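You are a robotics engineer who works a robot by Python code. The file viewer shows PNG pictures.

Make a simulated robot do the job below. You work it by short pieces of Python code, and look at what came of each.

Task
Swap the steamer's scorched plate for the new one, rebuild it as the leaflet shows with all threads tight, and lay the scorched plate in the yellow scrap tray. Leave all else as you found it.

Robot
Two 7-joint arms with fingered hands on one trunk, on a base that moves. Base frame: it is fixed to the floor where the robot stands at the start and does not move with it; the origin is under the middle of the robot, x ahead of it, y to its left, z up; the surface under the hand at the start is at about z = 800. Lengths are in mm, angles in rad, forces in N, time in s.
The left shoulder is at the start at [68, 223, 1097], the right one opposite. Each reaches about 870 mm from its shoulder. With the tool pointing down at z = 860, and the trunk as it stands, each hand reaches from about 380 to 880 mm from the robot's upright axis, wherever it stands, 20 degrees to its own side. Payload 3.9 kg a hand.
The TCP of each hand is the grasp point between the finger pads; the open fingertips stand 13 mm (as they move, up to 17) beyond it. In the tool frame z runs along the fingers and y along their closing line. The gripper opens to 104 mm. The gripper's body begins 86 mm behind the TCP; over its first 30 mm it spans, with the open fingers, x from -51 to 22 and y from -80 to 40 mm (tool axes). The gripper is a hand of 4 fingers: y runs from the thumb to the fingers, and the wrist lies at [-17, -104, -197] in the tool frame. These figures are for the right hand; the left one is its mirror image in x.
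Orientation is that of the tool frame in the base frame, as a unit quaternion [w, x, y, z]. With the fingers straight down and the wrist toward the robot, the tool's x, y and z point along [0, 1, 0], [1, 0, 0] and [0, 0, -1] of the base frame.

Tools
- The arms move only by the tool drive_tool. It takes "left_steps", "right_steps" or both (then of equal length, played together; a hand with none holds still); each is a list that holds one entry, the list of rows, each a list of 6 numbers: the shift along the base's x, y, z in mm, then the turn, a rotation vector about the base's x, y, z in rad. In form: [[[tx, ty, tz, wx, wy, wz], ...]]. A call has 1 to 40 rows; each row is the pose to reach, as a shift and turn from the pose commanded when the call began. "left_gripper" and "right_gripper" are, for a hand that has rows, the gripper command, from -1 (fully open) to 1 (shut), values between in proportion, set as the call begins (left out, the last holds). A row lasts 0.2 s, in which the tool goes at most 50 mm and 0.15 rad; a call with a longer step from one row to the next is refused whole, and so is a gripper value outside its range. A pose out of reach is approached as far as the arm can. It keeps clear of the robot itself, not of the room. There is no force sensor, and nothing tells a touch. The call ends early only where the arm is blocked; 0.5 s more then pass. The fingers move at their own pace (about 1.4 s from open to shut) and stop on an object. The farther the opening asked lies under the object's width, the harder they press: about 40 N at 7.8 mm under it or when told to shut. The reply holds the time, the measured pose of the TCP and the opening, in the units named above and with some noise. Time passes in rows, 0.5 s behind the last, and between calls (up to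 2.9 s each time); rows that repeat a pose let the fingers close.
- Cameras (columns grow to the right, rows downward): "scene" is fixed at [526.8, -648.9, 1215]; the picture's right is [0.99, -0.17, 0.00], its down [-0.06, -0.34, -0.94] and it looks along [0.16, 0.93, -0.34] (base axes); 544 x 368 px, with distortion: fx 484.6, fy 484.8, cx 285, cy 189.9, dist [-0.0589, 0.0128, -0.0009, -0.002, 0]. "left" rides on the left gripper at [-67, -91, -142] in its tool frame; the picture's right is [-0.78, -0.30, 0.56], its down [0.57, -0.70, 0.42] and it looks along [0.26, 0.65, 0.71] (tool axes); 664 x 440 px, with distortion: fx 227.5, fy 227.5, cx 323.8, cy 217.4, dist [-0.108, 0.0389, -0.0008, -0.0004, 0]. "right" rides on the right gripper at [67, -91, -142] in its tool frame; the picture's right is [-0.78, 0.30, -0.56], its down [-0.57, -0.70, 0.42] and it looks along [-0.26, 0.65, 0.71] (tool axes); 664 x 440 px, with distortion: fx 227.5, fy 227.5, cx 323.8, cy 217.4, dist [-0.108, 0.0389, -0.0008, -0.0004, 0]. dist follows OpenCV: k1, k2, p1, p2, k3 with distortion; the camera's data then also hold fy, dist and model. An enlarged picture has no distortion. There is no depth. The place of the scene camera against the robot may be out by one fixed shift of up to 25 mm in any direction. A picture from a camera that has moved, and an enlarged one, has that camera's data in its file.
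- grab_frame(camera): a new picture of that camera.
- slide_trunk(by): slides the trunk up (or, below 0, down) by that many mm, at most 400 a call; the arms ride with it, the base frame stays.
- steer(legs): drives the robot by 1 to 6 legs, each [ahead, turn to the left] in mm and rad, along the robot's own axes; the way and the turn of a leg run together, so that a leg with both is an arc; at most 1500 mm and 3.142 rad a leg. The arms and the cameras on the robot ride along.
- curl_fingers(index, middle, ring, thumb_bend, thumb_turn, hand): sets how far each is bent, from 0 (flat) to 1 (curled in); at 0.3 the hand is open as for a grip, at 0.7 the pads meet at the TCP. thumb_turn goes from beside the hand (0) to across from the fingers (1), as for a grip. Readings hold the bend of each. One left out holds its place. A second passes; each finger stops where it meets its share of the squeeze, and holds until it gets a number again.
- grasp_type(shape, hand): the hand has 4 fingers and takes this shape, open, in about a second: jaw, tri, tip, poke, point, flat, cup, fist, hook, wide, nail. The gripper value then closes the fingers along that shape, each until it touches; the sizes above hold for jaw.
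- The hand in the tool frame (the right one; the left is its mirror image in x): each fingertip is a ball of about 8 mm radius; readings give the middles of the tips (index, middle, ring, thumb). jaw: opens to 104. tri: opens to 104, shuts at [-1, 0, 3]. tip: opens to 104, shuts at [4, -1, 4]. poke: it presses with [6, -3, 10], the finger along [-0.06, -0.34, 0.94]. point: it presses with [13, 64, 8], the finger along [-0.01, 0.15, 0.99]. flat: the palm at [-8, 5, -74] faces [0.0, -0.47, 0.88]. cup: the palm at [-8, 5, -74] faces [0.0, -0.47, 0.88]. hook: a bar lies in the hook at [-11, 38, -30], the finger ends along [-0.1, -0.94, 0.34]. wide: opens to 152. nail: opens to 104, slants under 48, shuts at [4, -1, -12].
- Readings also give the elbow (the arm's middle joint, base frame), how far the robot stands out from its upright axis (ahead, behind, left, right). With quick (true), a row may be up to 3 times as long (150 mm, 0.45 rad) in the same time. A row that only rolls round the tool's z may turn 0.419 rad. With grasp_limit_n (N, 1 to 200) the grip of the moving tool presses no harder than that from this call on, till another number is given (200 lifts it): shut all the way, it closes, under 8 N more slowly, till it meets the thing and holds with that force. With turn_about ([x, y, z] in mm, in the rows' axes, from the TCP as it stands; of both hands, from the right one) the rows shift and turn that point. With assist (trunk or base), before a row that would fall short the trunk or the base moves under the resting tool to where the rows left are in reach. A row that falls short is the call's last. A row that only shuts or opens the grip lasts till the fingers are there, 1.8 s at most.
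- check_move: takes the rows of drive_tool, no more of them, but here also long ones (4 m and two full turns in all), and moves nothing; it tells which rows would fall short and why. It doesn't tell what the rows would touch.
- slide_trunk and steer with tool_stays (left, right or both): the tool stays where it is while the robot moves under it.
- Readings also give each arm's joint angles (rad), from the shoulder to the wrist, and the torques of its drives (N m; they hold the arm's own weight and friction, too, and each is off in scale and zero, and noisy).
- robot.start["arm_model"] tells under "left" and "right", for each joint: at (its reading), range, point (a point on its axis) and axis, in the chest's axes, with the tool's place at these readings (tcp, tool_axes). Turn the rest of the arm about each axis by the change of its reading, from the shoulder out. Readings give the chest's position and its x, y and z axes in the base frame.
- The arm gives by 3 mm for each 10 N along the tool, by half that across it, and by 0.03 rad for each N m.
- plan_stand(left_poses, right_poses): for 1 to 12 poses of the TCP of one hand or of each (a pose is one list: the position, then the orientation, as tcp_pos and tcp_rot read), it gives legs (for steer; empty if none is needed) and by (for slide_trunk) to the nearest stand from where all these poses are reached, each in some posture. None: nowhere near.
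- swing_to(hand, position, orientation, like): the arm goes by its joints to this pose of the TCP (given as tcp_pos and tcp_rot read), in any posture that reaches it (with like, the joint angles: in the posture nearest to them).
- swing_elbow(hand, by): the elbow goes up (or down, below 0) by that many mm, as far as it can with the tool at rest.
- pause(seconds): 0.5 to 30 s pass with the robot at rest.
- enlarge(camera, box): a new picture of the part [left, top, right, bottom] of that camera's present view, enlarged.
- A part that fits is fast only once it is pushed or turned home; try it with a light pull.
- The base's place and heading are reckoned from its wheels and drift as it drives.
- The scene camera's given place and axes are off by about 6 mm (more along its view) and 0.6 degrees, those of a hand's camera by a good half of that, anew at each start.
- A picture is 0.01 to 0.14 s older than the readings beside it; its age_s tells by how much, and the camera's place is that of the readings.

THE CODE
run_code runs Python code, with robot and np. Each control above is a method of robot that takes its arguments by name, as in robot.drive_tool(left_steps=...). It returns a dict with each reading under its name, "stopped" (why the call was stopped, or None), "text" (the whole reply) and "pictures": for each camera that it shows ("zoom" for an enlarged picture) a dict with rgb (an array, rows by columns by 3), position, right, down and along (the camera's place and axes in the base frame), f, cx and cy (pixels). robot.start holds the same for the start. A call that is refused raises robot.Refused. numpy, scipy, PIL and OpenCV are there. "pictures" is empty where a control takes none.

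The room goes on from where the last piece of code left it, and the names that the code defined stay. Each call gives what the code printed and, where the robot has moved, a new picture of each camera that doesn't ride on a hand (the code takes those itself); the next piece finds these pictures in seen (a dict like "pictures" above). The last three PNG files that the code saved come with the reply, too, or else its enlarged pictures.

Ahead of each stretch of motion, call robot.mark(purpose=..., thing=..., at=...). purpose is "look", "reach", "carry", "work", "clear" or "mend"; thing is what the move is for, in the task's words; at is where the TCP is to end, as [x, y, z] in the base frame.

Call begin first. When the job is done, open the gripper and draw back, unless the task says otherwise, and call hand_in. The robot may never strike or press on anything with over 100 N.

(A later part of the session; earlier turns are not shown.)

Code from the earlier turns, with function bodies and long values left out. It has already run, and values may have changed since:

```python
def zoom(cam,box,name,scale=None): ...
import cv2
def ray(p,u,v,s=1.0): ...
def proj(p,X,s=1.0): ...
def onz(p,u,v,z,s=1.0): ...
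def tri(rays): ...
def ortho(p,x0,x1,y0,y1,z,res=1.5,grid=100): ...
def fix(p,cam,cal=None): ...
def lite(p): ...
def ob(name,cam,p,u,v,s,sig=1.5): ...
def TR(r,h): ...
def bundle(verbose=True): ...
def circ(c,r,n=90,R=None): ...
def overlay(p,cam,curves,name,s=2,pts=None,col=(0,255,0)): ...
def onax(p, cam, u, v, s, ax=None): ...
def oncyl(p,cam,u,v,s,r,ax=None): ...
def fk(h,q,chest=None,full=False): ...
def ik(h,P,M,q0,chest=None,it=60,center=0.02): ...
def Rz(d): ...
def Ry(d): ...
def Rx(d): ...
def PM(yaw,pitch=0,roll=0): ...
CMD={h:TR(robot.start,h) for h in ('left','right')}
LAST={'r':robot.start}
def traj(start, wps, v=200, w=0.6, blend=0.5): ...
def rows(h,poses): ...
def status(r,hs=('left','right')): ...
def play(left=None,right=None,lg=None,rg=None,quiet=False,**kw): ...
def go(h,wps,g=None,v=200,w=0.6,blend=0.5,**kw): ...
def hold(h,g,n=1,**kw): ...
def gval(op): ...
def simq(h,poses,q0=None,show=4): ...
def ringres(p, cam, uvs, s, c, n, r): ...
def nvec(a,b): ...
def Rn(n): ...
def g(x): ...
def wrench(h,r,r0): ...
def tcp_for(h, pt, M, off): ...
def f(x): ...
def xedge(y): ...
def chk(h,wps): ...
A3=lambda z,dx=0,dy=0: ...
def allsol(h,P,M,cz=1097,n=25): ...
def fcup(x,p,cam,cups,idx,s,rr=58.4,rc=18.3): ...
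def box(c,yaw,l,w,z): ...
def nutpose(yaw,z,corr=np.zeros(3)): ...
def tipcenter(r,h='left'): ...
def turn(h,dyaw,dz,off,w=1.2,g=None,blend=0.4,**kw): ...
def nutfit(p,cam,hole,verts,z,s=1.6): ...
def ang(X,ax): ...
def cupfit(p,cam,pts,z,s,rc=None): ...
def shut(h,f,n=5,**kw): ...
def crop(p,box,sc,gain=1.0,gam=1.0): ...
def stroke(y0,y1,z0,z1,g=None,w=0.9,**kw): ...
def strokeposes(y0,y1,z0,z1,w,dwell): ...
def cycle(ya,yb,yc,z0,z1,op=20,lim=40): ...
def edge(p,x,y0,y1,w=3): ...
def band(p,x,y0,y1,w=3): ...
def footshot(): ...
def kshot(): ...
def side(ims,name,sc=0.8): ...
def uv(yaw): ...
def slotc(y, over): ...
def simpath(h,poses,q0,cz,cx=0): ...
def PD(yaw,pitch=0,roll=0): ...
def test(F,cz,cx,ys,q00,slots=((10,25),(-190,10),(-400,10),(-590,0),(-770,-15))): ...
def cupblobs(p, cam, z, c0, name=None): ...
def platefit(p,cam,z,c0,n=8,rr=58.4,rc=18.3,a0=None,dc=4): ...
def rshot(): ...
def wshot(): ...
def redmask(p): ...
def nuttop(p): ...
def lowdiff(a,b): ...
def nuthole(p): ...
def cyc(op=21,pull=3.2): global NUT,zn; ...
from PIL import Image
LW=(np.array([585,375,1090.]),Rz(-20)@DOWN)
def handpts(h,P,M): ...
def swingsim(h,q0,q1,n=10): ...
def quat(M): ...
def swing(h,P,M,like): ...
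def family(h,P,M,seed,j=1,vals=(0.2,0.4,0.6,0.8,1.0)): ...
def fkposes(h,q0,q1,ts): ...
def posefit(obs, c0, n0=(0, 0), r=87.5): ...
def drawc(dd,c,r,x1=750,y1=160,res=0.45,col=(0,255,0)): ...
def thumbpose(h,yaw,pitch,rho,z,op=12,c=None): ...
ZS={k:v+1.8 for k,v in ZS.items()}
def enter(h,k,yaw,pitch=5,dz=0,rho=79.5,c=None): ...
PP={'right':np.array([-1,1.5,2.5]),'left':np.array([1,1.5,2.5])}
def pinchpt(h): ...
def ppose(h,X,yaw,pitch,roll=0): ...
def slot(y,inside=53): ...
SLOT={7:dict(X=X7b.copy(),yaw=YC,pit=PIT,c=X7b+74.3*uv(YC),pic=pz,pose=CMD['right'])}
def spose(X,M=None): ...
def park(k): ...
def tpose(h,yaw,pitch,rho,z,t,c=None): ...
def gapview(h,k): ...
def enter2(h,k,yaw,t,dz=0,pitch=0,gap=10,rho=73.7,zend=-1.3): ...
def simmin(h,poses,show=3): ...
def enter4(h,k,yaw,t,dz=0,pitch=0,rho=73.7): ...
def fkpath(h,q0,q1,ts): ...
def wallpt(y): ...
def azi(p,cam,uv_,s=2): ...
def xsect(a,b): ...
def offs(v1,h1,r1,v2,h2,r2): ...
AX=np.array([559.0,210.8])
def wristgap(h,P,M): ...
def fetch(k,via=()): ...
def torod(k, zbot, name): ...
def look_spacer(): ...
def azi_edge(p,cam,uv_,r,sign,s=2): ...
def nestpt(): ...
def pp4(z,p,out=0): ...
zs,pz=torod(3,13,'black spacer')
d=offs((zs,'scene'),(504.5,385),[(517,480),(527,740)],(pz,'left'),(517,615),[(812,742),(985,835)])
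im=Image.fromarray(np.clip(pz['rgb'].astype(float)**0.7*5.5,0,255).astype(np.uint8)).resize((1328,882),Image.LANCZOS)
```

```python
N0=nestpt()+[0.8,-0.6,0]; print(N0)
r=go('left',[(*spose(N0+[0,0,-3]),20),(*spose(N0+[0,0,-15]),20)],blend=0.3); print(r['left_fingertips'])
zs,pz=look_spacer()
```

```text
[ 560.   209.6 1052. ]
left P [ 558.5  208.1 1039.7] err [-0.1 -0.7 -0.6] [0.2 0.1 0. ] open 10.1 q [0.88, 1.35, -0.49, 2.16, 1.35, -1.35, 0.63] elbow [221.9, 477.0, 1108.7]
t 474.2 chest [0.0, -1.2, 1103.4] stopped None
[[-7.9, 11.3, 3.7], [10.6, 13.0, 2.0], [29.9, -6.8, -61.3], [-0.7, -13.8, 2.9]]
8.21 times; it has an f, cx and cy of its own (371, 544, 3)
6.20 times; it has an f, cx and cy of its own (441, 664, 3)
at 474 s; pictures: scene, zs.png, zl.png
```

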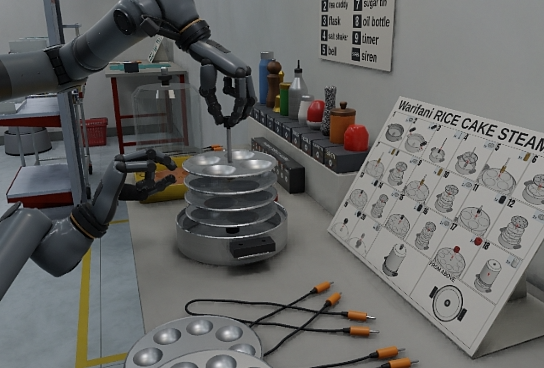

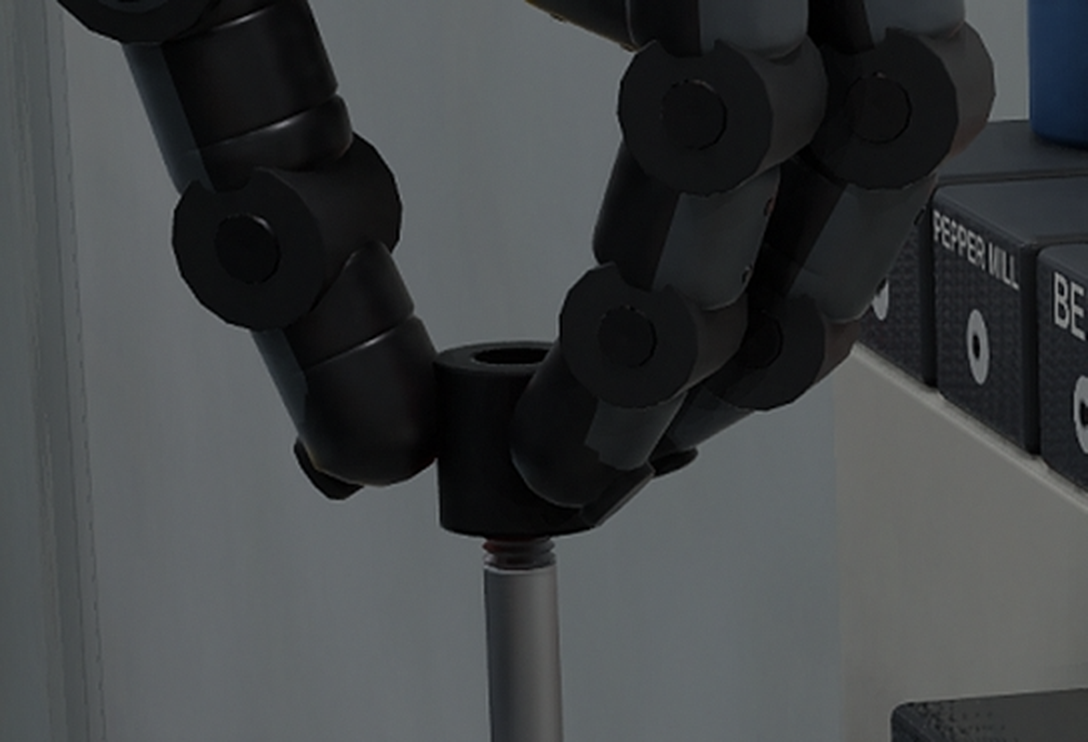

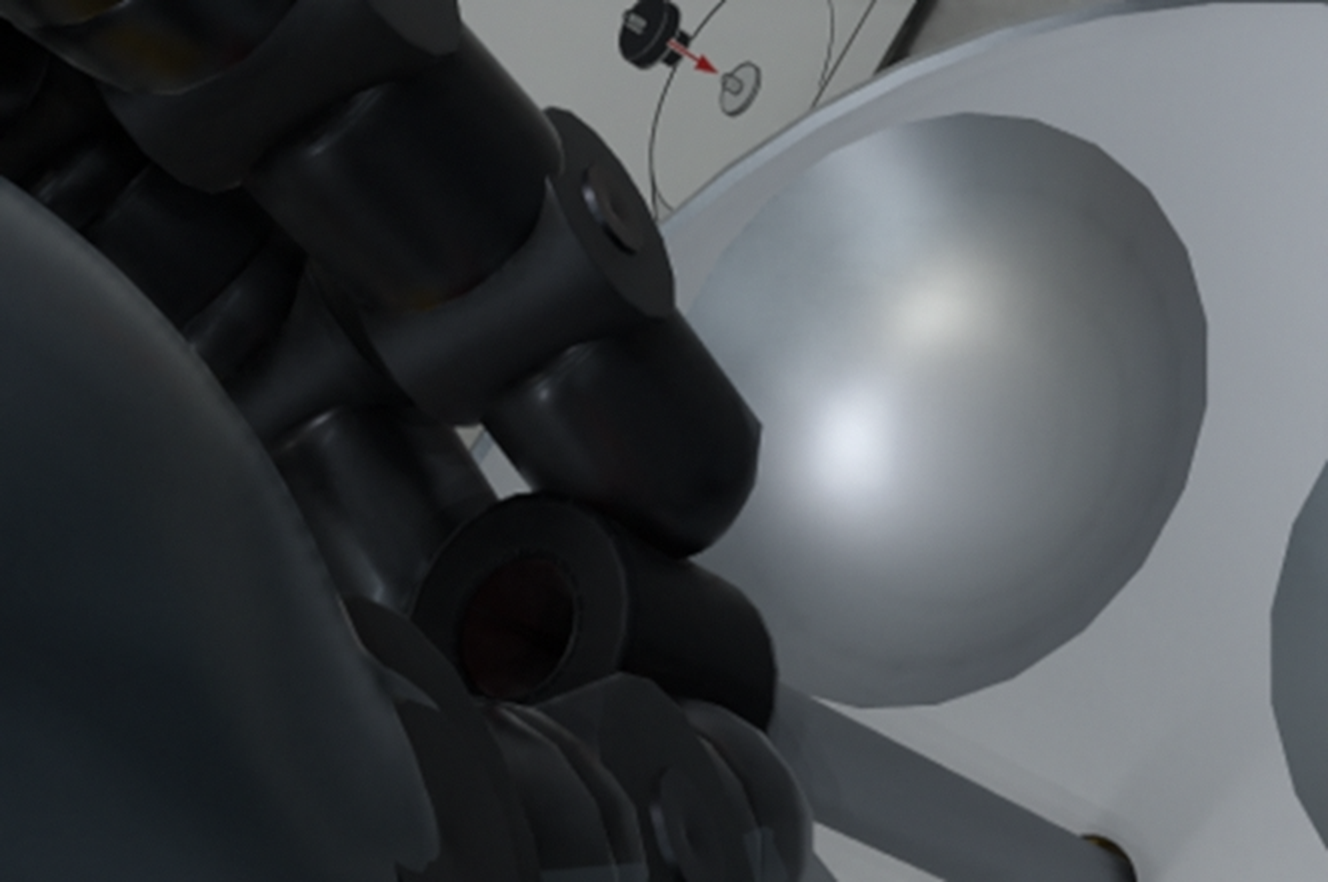

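```python
N0=N0+[0,0.4,0]
def seat_spacer(N0,z,name):
    r=go('left',[(*spose([N0[0],N0[1],z+10]),70),(*spose([N0[0],N0[1],z+1]),25)],blend=0.3)
    robot.mark(purpose='clear',thing=name,at=[585.,375.,1090.])
    t=[CMD['left']]*2+traj(CMD['left'],[(*spose([N0[0],N0[1],1050]),130),spose([N0[0]+4,N0[1]+35,1078]),LW],v=220,blend=0.4)
    r=play(left=t,lg=gval(28))
    return zoom('scene',[160,110,300,210],'zs.png',2),zoom('left',[400,120,620,290],'zl.png',1)
zs,pk=seat_spacer(N0,971.2,'black spacer')
```

```text
left P [558.  209.7 976. ] err [-0.6  0.5  0.5] [0.2 0.3 0. ] open 8.7 q [0.74, 1.35, -0.55, 2.2, 1.21, -1.24, 0.65] elbow [206.6, 480.8, 1087.6]
t 476.3 chest [-0.2, -1.4, 1103.4] stopped None
left P [ 584.4  374.2 1090.2] err [-0.6 -0.8  0.2] [0.  0.2 0. ] open 25.2 q [0.82, 1.52, -0.31, 1.78, 1.63, -1.37, 0.14] elbow [179.9, 496.8, 1131.8]
t 480.2 chest [-1.0, 0.9, 1100.1] stopped None
3.70 times; it has an f, cx and cy of its own (371, 544, 3)
2.42 times; it has an f, cx and cy of its own (441, 664, 3)
at 480 s; pictures: scene, zs.png, zl.png
```

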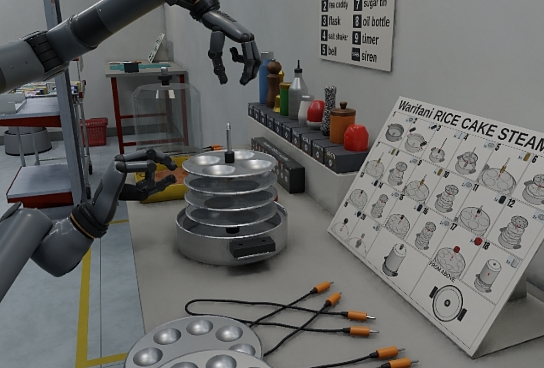

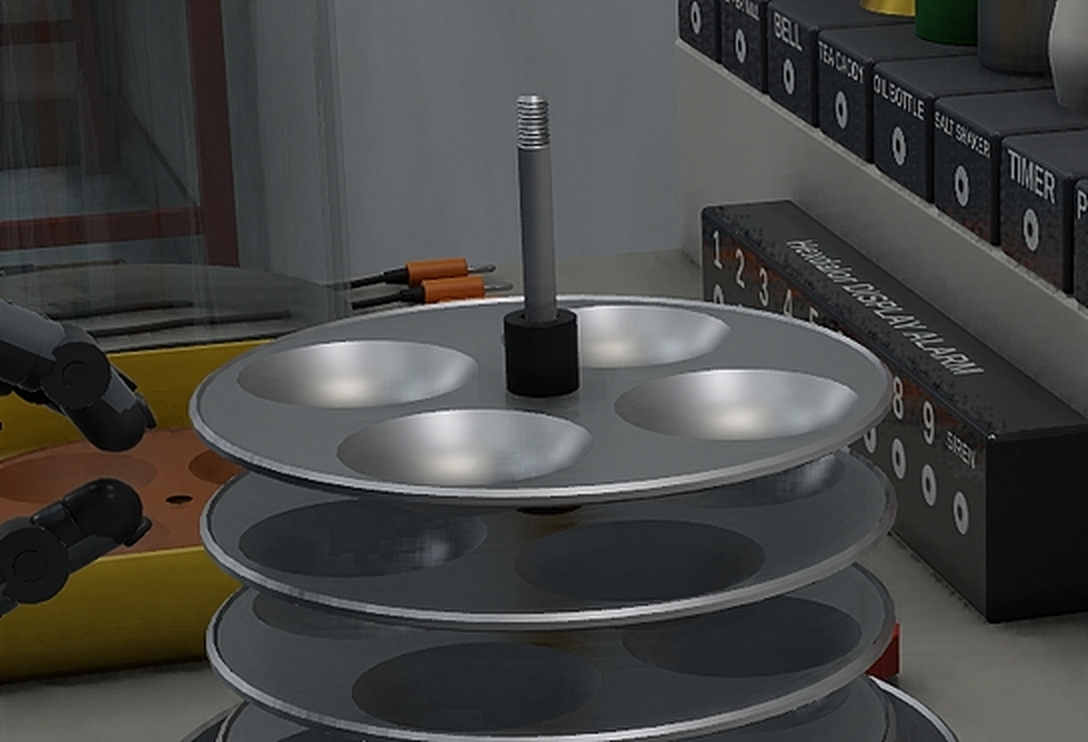

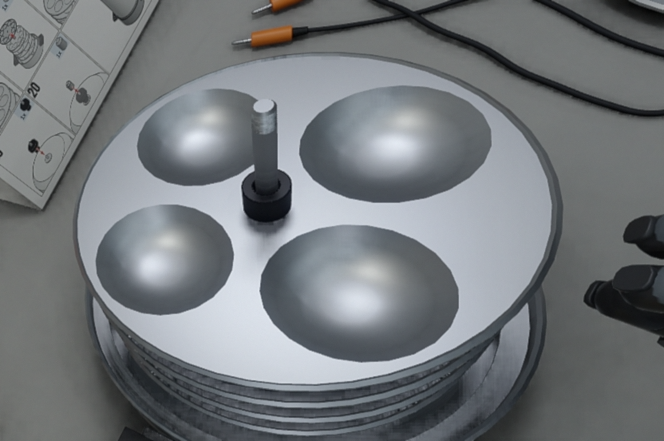

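```python
robot.mark(purpose='reach',thing='fifth plate',at=[*map(float,SLOT[5]['X'])])
w=[ppose('right',[425,150,950],12,4),ppose('right',[405,-120,890],9,10),ppose('right',SLOT[5]['X']-42*uv(8)+[0,0,14],8,12),(*SLOT[5]['pose'],70)]
print([round(wristgap('right',*x[:2])) for x in w]); assert chk('right',w)
r=go('right',w,g=gval(20),v=220)
p0=SLOT[5]['pic']; print(type(p0),p0['rgb'].shape,p0['f'],p0['cx'],p0['cy'])
pr=robot.grab_frame(camera='right')['pictures']['right']
Image.fromarray(p0['rgb']).save('a.png'); Image.fromarray(pr['rgb']).save('b.png')
```

```text
[153, 201, 237, 227]
every row is in reach
right P [ 391.8 -247.9  815.5] err [-0.2 -1.3 -0.5] [ 0. -0.  0.] open 19.6 q [-0.09, 1.03, -1.13, 1.87, 0.95, 1.74, -0.69] elbow [61.8, -456.5, 933.5]
t 483.7 chest [-0.5, 0.4, 1104.7] stopped None
<class 'dict'> (441, 664, 3) 404.2 435.5 89.6
at 484 s; pictures: scene, a.png, b.png
```

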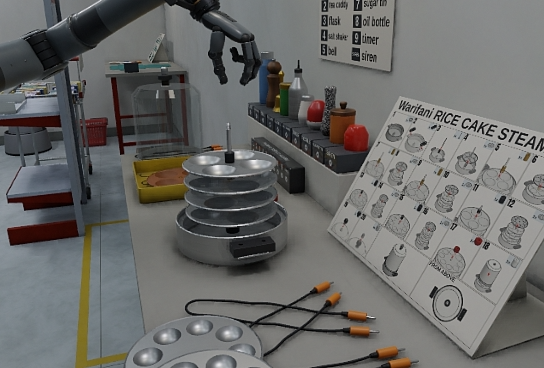

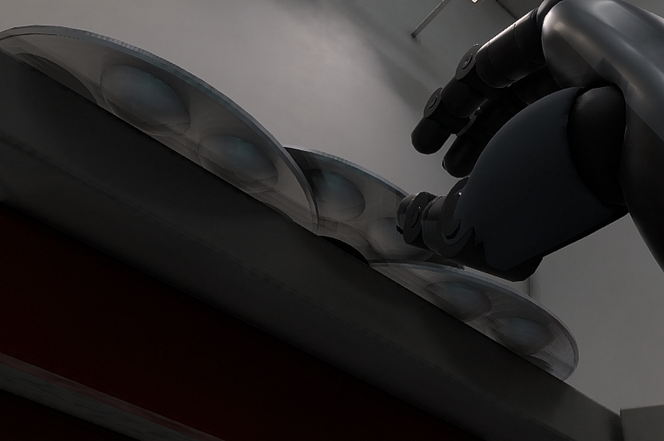

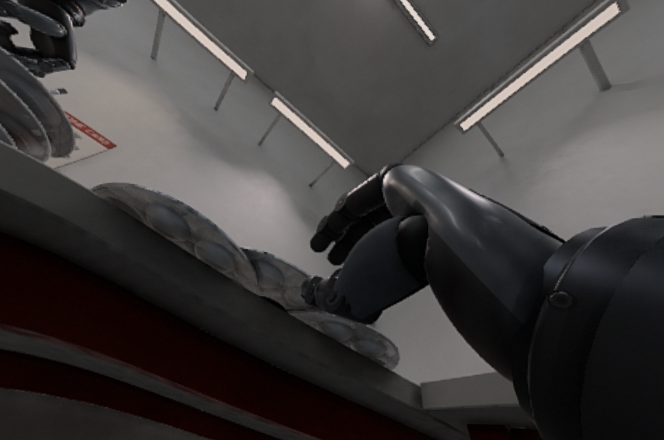

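```python
def warp_to(p,ref):
    # re-project p into ref's intrinsics (same camera frame)
    H,W=ref['rgb'].shape[:2]; u,v=np.meshgrid(np.arange(W),np.arange(H))
    x=(u-ref['cx'])/ref['f']; y=(v-ref['cy'])/ref['f']
    return cv2.remap(p['rgb'],(x*p['f']+p['cx']).astype(np.float32),(y*p['f']+p['cy']).astype(np.float32),cv2.INTER_CUBIC)
def cmp_slot(k):
    p0=SLOT[k]['pic']; p=robot.enlarge(camera='right',box=[100,170,420,390])['pictures']['zoom']; print(p['f'],p['cx'],p['cy'],p0['f'],p0['cx'],p0['cy'],np.array(p['position'])-np.array(p0['position']))
    a=p0['rgb'].mean(2); b=warp_to(p,p0).mean(2)
    im=np.clip(np.stack([a,b,b],2)**0.7*8,0,255).astype(np.uint8); Image.fromarray(im).resize((1328,882),Image.LANCZOS).save('a.png'); return p
p=cmp_slot(5)
```

```text
423.3 460.6 94.6 404.2 435.5 89.6 [ 0.5 -1.  -2.1]
at 484 s; pictures: a.png
```

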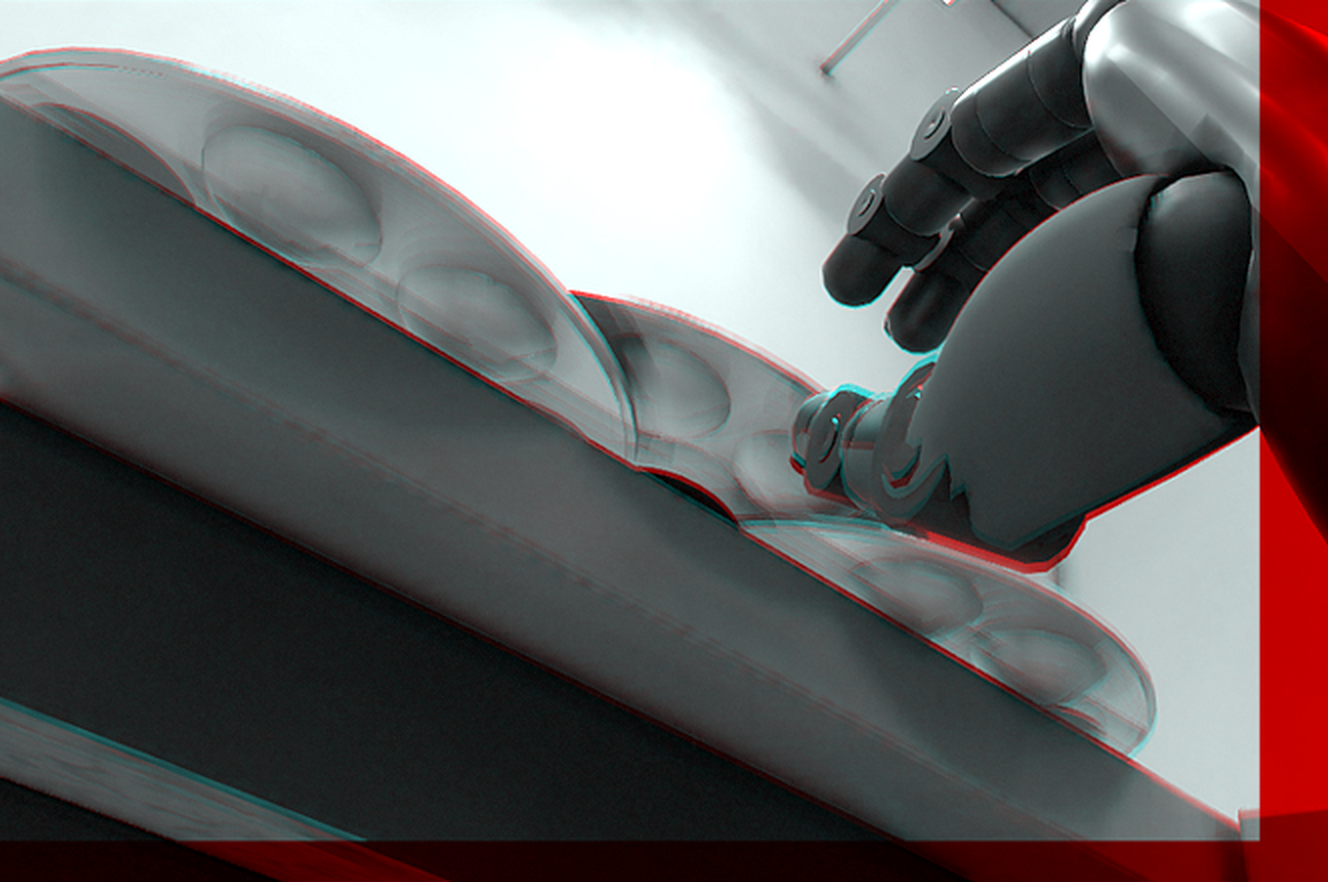

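```python
X=SLOT[5]['X'].copy()
r=go('right',[(*ppose('right',X+[0,0,0.5],8,12),50)],blend=0.3)
r=shut('right',40,4)
robot.mark(purpose='carry',thing='fifth plate',at=[485.,213.,1050.])
r=go('right',[(*ppose('right',X+[0,0,12],8,18),30),(*ppose('right',X+[0,0,45],8,18),70)],blend=0.3); print(r['right_fingertips'])
pz=zoom('right',[140,170,420,400],'zr.png',1.5); zs=zoom('scene',[80,260,330,368],'zs.png',2)
```

```text
right P [ 423.9 -242.6  815.4] err [ 0.3 -0.5 -1.1] [ 0. -0.  0.] open 19.6 q [-0.03, 0.99, -1.11, 1.83, 0.99, 1.69, -0.67] elbow [78.9, -451.7, 921.8]
t 484.9 chest [-0.3, 0.4, 1104.7] stopped None
shut right 0.4 [[8.1, 8.6, 3.5], [-11.3, 8.0, 3.6], [-29.8, -7.2, -62.0], [-0.4, -3.1, 1.1]] t 487.0
right P [ 424.9 -243.5  859. ] err [ 1.  -1.4 -1.8] [ 0.1 -0.  -0.3] open 0.5 q [-0.02, 1.04, -1.08, 1.91, 0.96, 1.72, -0.7] elbow [79.5, -458.7, 932.6]
t 488.7 chest [-0.4, 0.3, 1104.4] stopped None
[[8.1, 8.6, 3.5], [-11.0, 7.9, 3.5], [-29.9, -4.8, -63.3], [-0.3, -2.2, -0.1]]
1.78 times; it has an f, cx and cy of its own (441, 664, 3)
2.14 times; it has an f, cx and cy of its own (371, 544, 3)
at 489 s; pictures: scene, zr.png, zs.png
```

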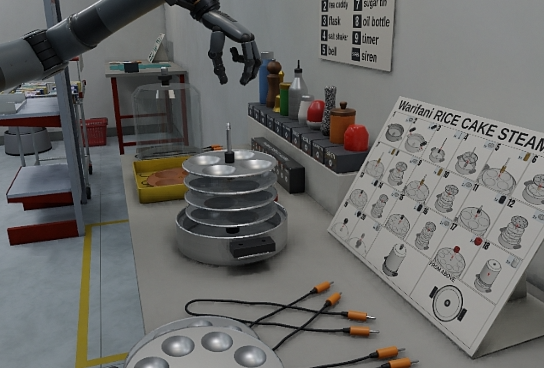

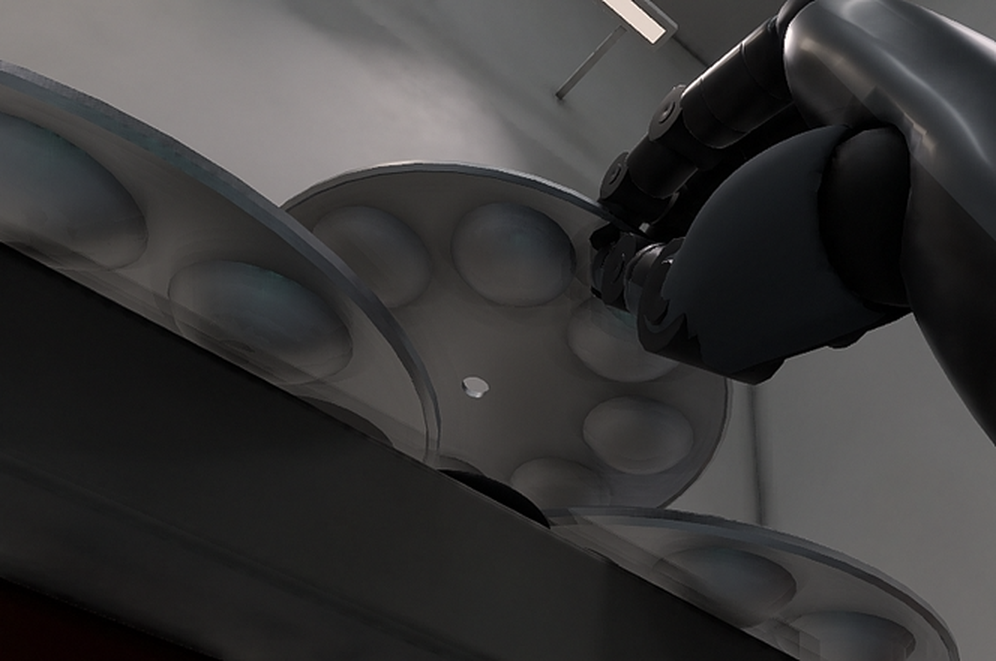

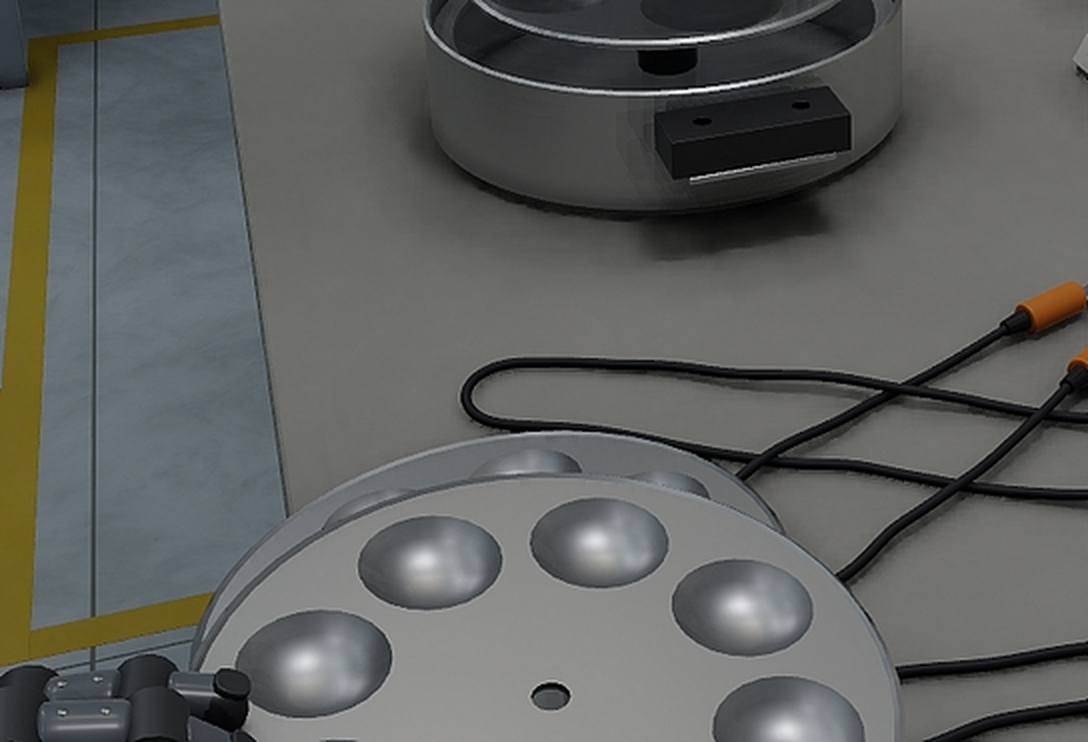

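```python
H,e=tri([ray(fix(zs,'scene'),550,696,2),ray(fix(pz,'right'),475,387,1.5)]); P,M=TR(r,'right'); Xp=P+M@PP['right']; print(H,e,Xp,(H-Xp),Rz(-8)@(H-Xp))
```

```text
[ 498.36 -225.49  853.1 ] [2.1, 2.1] [ 426.93 -244.24  861.2 ] [71.43 18.74 -8.1 ] [73.34  8.62 -8.1 ]
at 489 s; pictures: none, as the robot has not moved
```

```python
rim=[(300,198),(350,173),(420,161),(500,171),(560,191),(731,400),(725,440),(700,482),(668,508)]
c,n,e=posefit([(pz,'right',1.5,rim,np.array([475,387.]))],H,r=86.5); print(c,n,e,Rz(-8)@(c-Xp),np.degrees(np.arcsin((Rz(-8)@n)[:2])))
rim2=[(300,530),(400,488),(560,473),(700,495),(820,560),(885,640),(215,625)]
c,n,e=posefit([(pz,'right',1.5,rim,np.array([475,387.])),(zs,'scene',2,rim2,np.array([550,696.]))],H,r=86.5); print(c,n,e,Rz(-8)@(c-Xp),np.degrees(np.arcsin((Rz(-8)@n)[:2])))
# cup angles
def onplane(p,cam,u,v,s,c,n):
    o,d=ray(fix(p,cam),u,v,s); return o+d*((c-o)@n)/(d@n)
for uv_ in [(314,663),(430,562),(599,543),(742,607),(789,728)]:
    q=onplane(zs,'scene',*uv_,2,c,n)-onplane(zs,'scene',550,696,2,c,n); print(np.linalg.norm(q).round(1),(np.degrees(np.arctan2(q[1],q[0]))%45).round(1))
```

```text
[ 504.6  -228.02  855.18] [ 0.11 -0.07  0.99] 1.1244145726478956 [79.17  5.25 -6.02] [ 5.89 -4.87]
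[ 499.25 -226.04  853.79] [ 0.1  -0.07  0.99] 9.259392305935192 [74.15  7.95 -7.41] [ 5.34 -4.73]
58.0 31.1
56.9 31.2
55.9 29.9
57.3 29.4
58.5 31.5
at 489 s; pictures: none, as the robot has not moved
```

```python
HOLE=M.T@(Rz(8)@np.array([75.,7.,-7.2]))   # hole relative to pinch, tool axes
YW,PT,RL=-2.5,22,-3
def hover(zh,off=(0.6,1.2)):
    Mh=PD(YW,PT,RL); return A3(zh,*off)-Mh@HOLE
XN=hover(1046); print(XN)
w=[ppose('right',[440,-150,970],6,20,-1),ppose('right',[475,50,1068],0,22,-3),ppose('right',XN+[0,-25,16],YW,PT,RL),(*ppose('right',XN,YW,PT,RL),60)]
print([round(wristgap('right',*x[:2])) for x in w]); assert chk('right',w)
r=go('right',w,v=190); print(r['right_fingertips'])
zs=zoom('scene',[190,85,290,160],'zs.png',2); pz=zoom('right',[235,280,315,360],'zr.png',2); pk=zoom('left',[400,90,620,260],'zl.png',1.5)
```

```text
[ 484.01  209.55 1048.35]
[145, 121, 102, 86]
every row is in reach
right P [ 482.2  210.8 1045.6] err [-0.1  0.3 -0.4] [ 0.   0.1 -0. ] open 0.6 q [0.71, -0.08, -1.27, 1.51, 1.2, 1.44, -1.7] elbow [255.3, -149.8, 885.2]
t 492.8 chest [-0.7, -0.3, 1102.7] stopped None
[[8.1, 8.6, 3.5], [-11.0, 7.9, 3.5], [-29.9, -3.4, -64.5], [0.8, -2.2, -0.1]]
4.93 times; it has an f, cx and cy of its own (371, 544, 3)
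5.05 times; it has an f, cx and cy of its own (441, 664, 3)
2.41 times; it has an f, cx and cy of its own (441, 664, 3)
at 493 s; pictures: scene, zs.png, zr.png, zl.png
```

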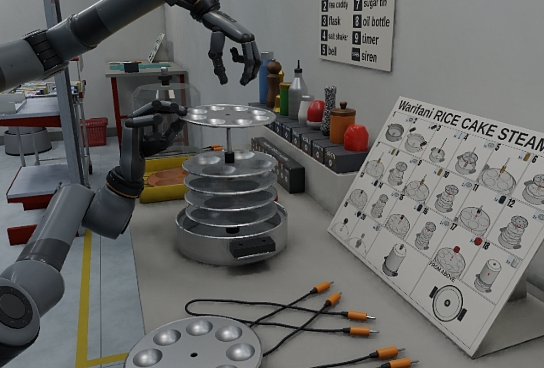

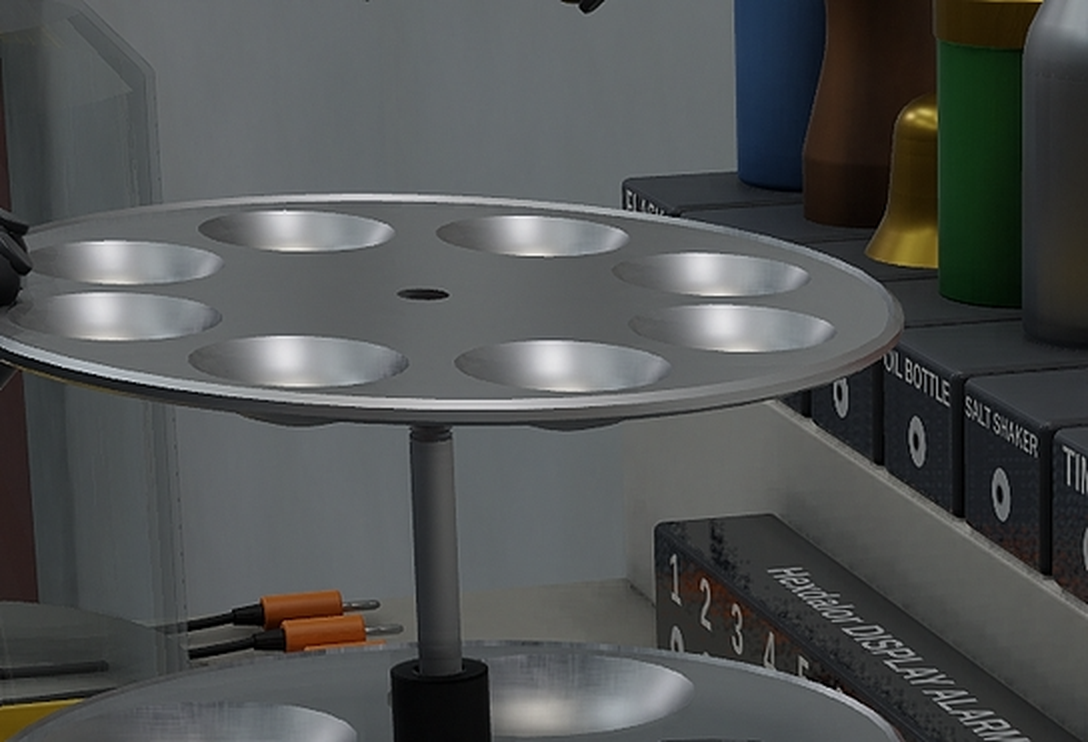

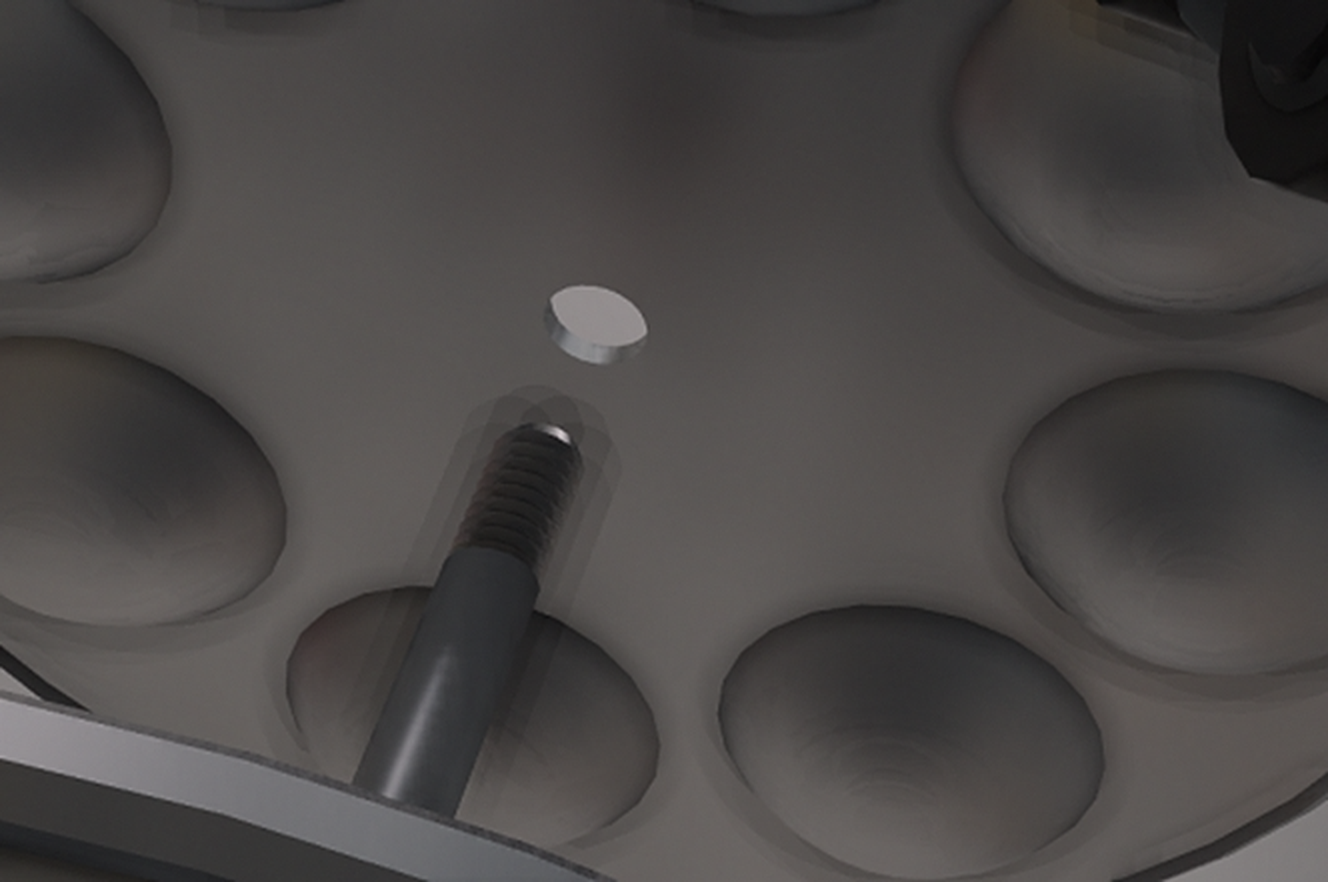

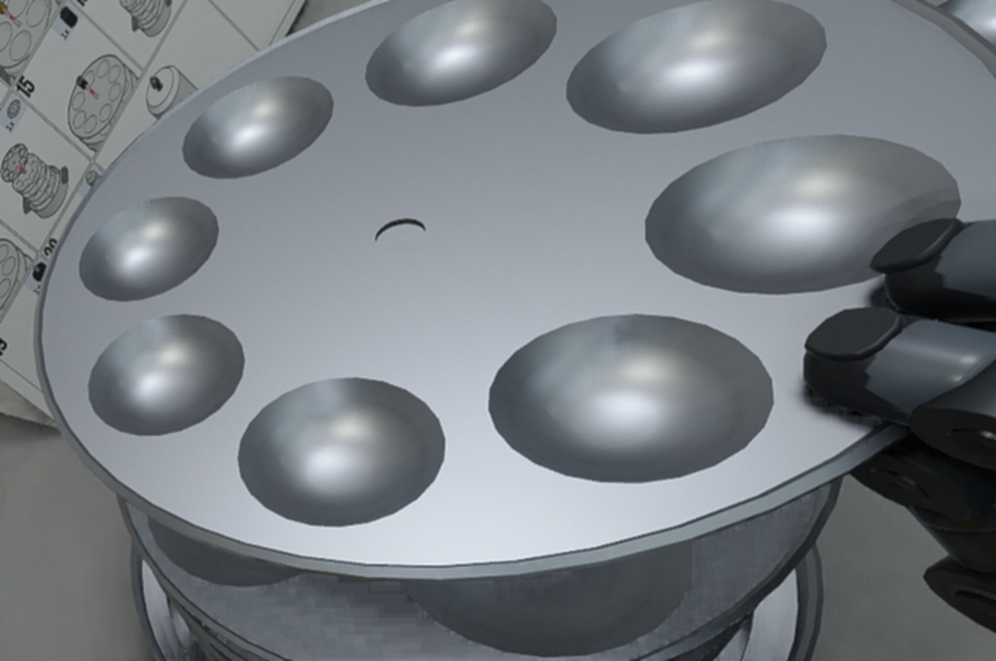

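```python
def rodline(p,ys,xg,s=2,half=70,dark=True):
    g=cv2.GaussianBlur(p['rgb'].astype(np.float32).mean(2),(0,0),0.7); out=[]
    for y,x in zip(ys,xg):
        v=int(round(y/s)); row=g[v-1:v+2].mean(0); d=np.abs(np.gradient(row)); e=[]
        for xe in x:
            u=int(round(xe/s)); i=u-3+np.argmax(d[u-3:u+4]); a,b,c=d[i-1:i+2]; e.append(i+0.5*(a-c)/(a-2*b+c))
        out.append(((np.mean(e)+.5)*s-.5,(v+.5)*s-.5,(e[1]-e[0])*s))
    return np.array(out)
print(rodline(pz,[580,700,770],[(440,538),(390,497),(360,472)]).round(1))
d=offs((zs,'scene'),(423,294),[(432,440),(441,660)],(pz,'right'),(596,325),[(540,462),(489,580),(416,770)]); print(d,onax(zs,'scene',423,294,2))
print(platefit(pk,'left',1045,AX+[0.7,2.2]))
```

```text
[[486.7 580.5 102.2]
 [439.6 700.5 109.3]
 [413.8 770.5 115.5]]
hole [559.23 212.27] rod [[559.77, 212.19], [559.79, 212.51], [559.77, 212.31], [559.78, 212.19], [559.8, 212.5], [559.79, 212.3]]
[ 0.54 -0.08] [   0.13 1046.43]
(array([560.58, 211.  ,  20.67]), np.float64(3.6417628587560142))
at 493 s; pictures: none, as the robot has not moved
```

```python
XN=XN+[0.5,0.2,0]
r=go('right',[(*ppose('right',XN+[0,0,-9],YW,PT,RL),30),(*ppose('right',XN+[0,0,-20],YW,PT,RL),20)],blend=0.3)
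zs=zoom('scene',[190,85,290,160],'zs.png',2); pz=zoom('right',[235,280,315,360],'zr.png',1.5)
```

```text
right P [ 482.4  211.  1024.7] err [-0.4  0.3 -1.3] [-0.   0.   0.2] open 0.6 q [0.86, -0.05, -1.4, 1.46, 1.35, 1.61, -1.7] elbow [284.2, -147.3, 913.3]
t 494.5 chest [-0.7, -0.3, 1103.1] stopped None
4.93 times; it has an f, cx and cy of its own (371, 544, 3)
5.05 times; it has an f, cx and cy of its own (441, 664, 3)
at 494 s; pictures: scene, zs.png, zr.png
```

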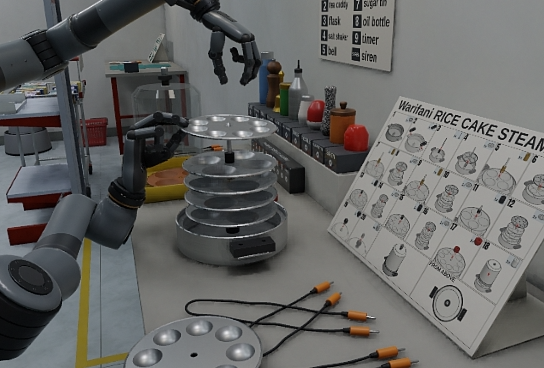

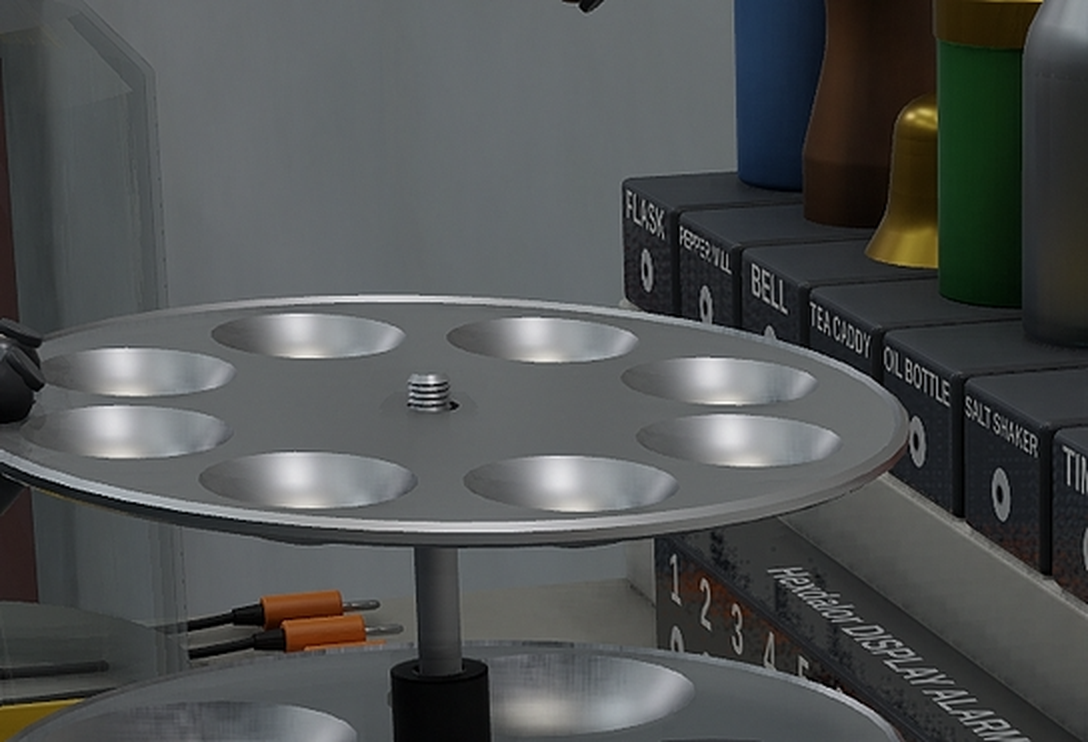

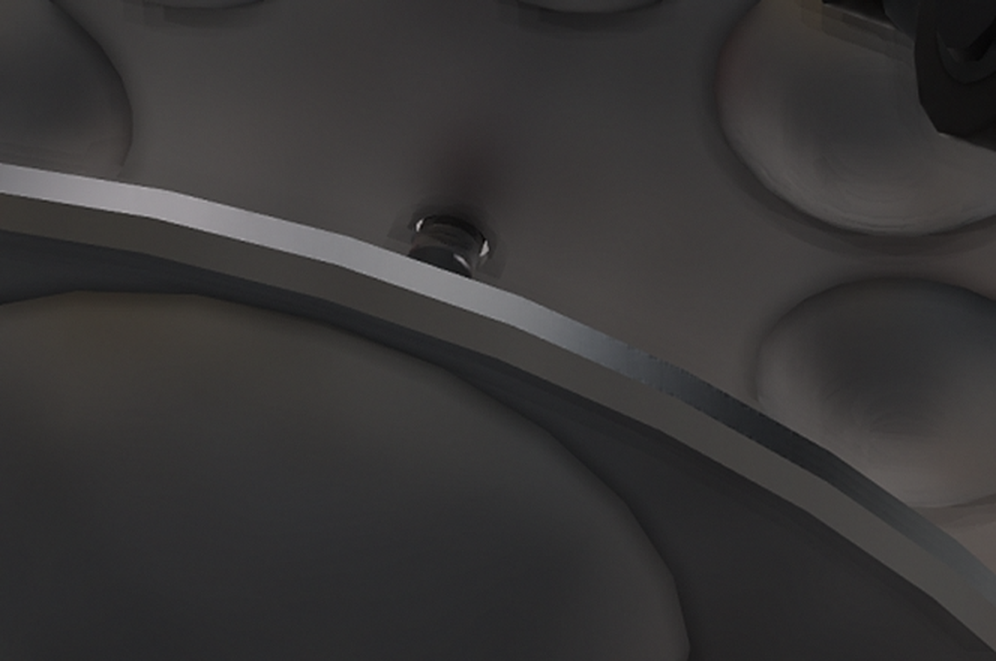

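```python
def pp8(z,p,inw=0,rl=None): return ppose('right',np.array([XN[0],XN[1],z])+inw*uv(YW),YW,p,RL if rl is None else rl)
Z=ZS[5]
w=[(*pp8(Z+30,18,-0.3),45),(*pp8(Z+17.5,12,0.7),35),(*pp8(Z+14.5,6,0.7,-2),25),(*pp8(Z+13,0,0.5,-1.5),25)]
print([round(wristgap('right',*x[:2])) for x in w]); assert chk('right',w)
r=go('right',w,w=0.35,blend=0.3)
zs=zoom('scene',[160,110,300,210],'zs.png',2); print(r['right_fingertips'])
```

```text
[69, 83, 103, 125]
every row is in reach
right P [482.4 210.9 989.7] err [-0.2  0.1 -0.4] [ 0.1 -0.1  0. ] open 0.6 q [0.9, -0.03, -1.4, 1.64, 1.76, 1.7, -1.81] elbow [296.5, -149.9, 924.4]
t 496.6 chest [-0.7, 1.3, 1104.7] stopped None
3.70 times; it has an f, cx and cy of its own (371, 544, 3)
[[8.1, 8.6, 3.5], [-11.2, 6.8, 3.0], [-29.9, -3.4, -64.5], [0.8, -2.7, 1.3]]
at 497 s; pictures: scene, zs.png
```

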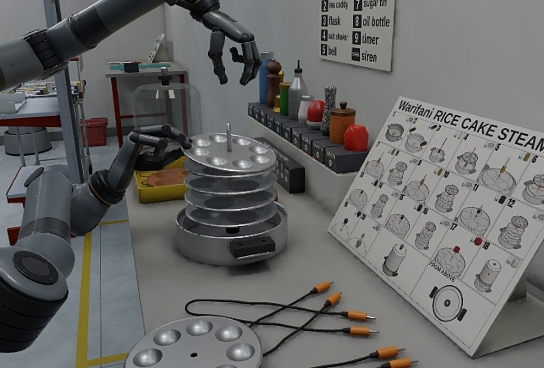

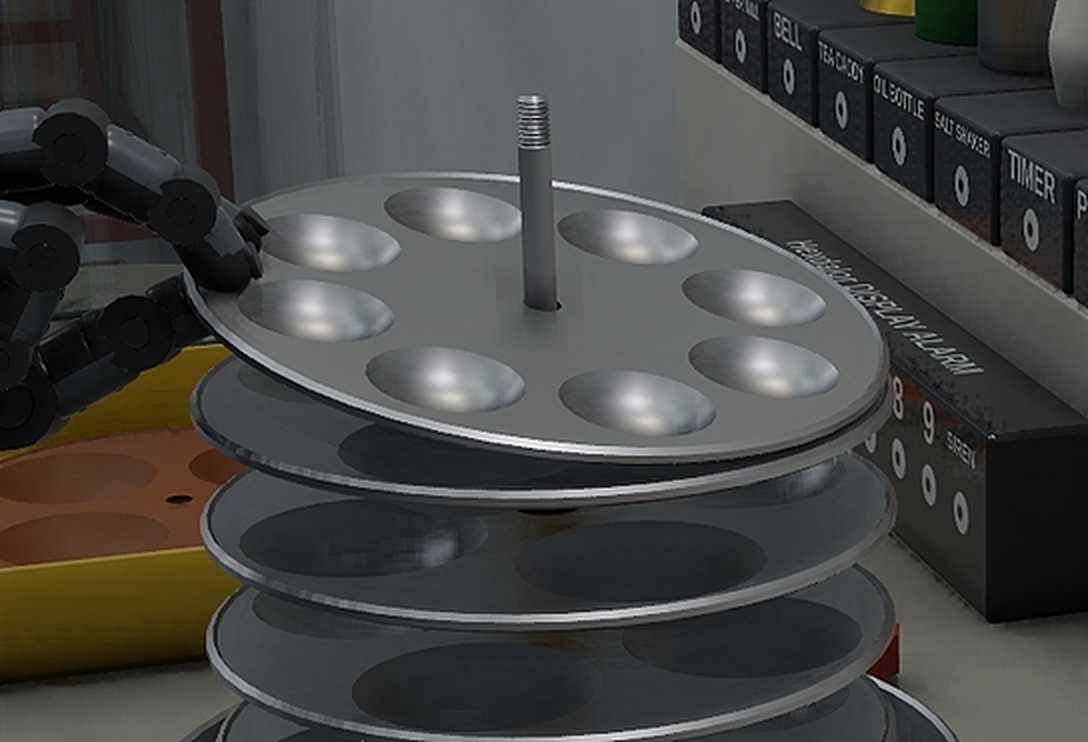

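```python
p=robot.grab_frame(camera='scene'); print(p['text'][:300]); print(LAST['r']['clock'],CMD['right'][0],pinchpt('right'),CMD['left'][0],YW,XN)
Image.fromarray(p['pictures']['scene']['rgb']).resize((1088,736),Image.LANCZOS).save('s.png')
```

```text
taken
496.6 [482.55 210.8  990.07] [485.01 209.73 991.6 ] [ 585.  375. 1090.] -2.5 [ 484.51  209.75 1048.35]
at 497 s; pictures: s.png
```

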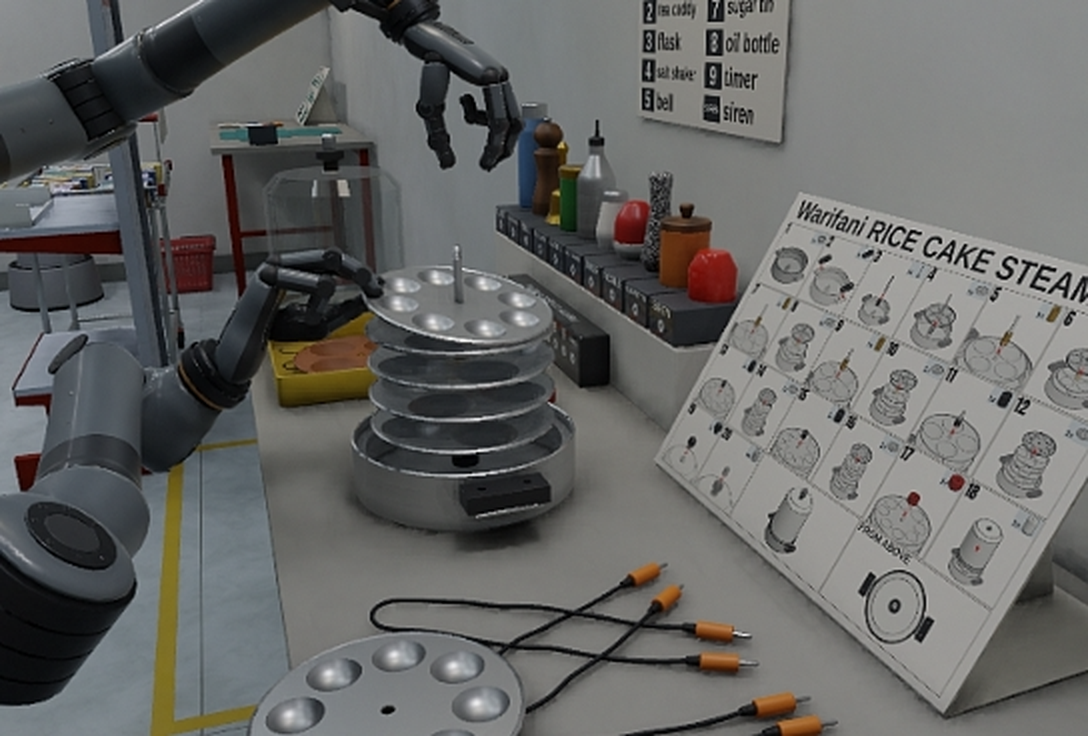

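```python
def release8(name):
    X0=pinchpt('right'); robot.mark(purpose='clear',thing=name,at=[*map(float,X0-34*uv(YW)+[0,0,-10])])
    w=[(*ppose('right',X0-b*uv(YW)+[0,0,dz],YW,0,rl),v) for b,dz,rl,v in [(5,-2.7,-1,25),(10,-6,-0.5,25),(14.5,-8.3,0,25),(21,-8.7,0,35),(36,-8.7,0,60)]]
    r=play(right=[CMD['right']]*2+traj(CMD['right'],w,blend=0.3),rg=gval(9))
    return zoom('scene',[160,100,300,200],'zs.png',2),zoom('left',[400,100,620,270],'zl.png',1)
zs,pk=release8('fifth plate')
print(platefit(pk,'left',ZS[5],AX+[0.7,2.2]))
```

```text
right P [447.2 212.6 979.6] err [ 0.6  0.2 -1.8] [-0.2  0.2 -0. ] open 7.4 q [0.89, -0.06, -1.47, 1.68, 1.73, 1.79, -1.84] elbow [291.3, -143.3, 918.0]
t 499.7 chest [-0.4, 1.2, 1104.2] stopped None
3.70 times; it has an f, cx and cy of its own (371, 544, 3)
2.41 times; it has an f, cx and cy of its own (441, 664, 3)
(array([560.16, 212.95,  20.07]), np.float64(5.940917147427065))
at 500 s; pictures: scene, zs.png, zl.png
```

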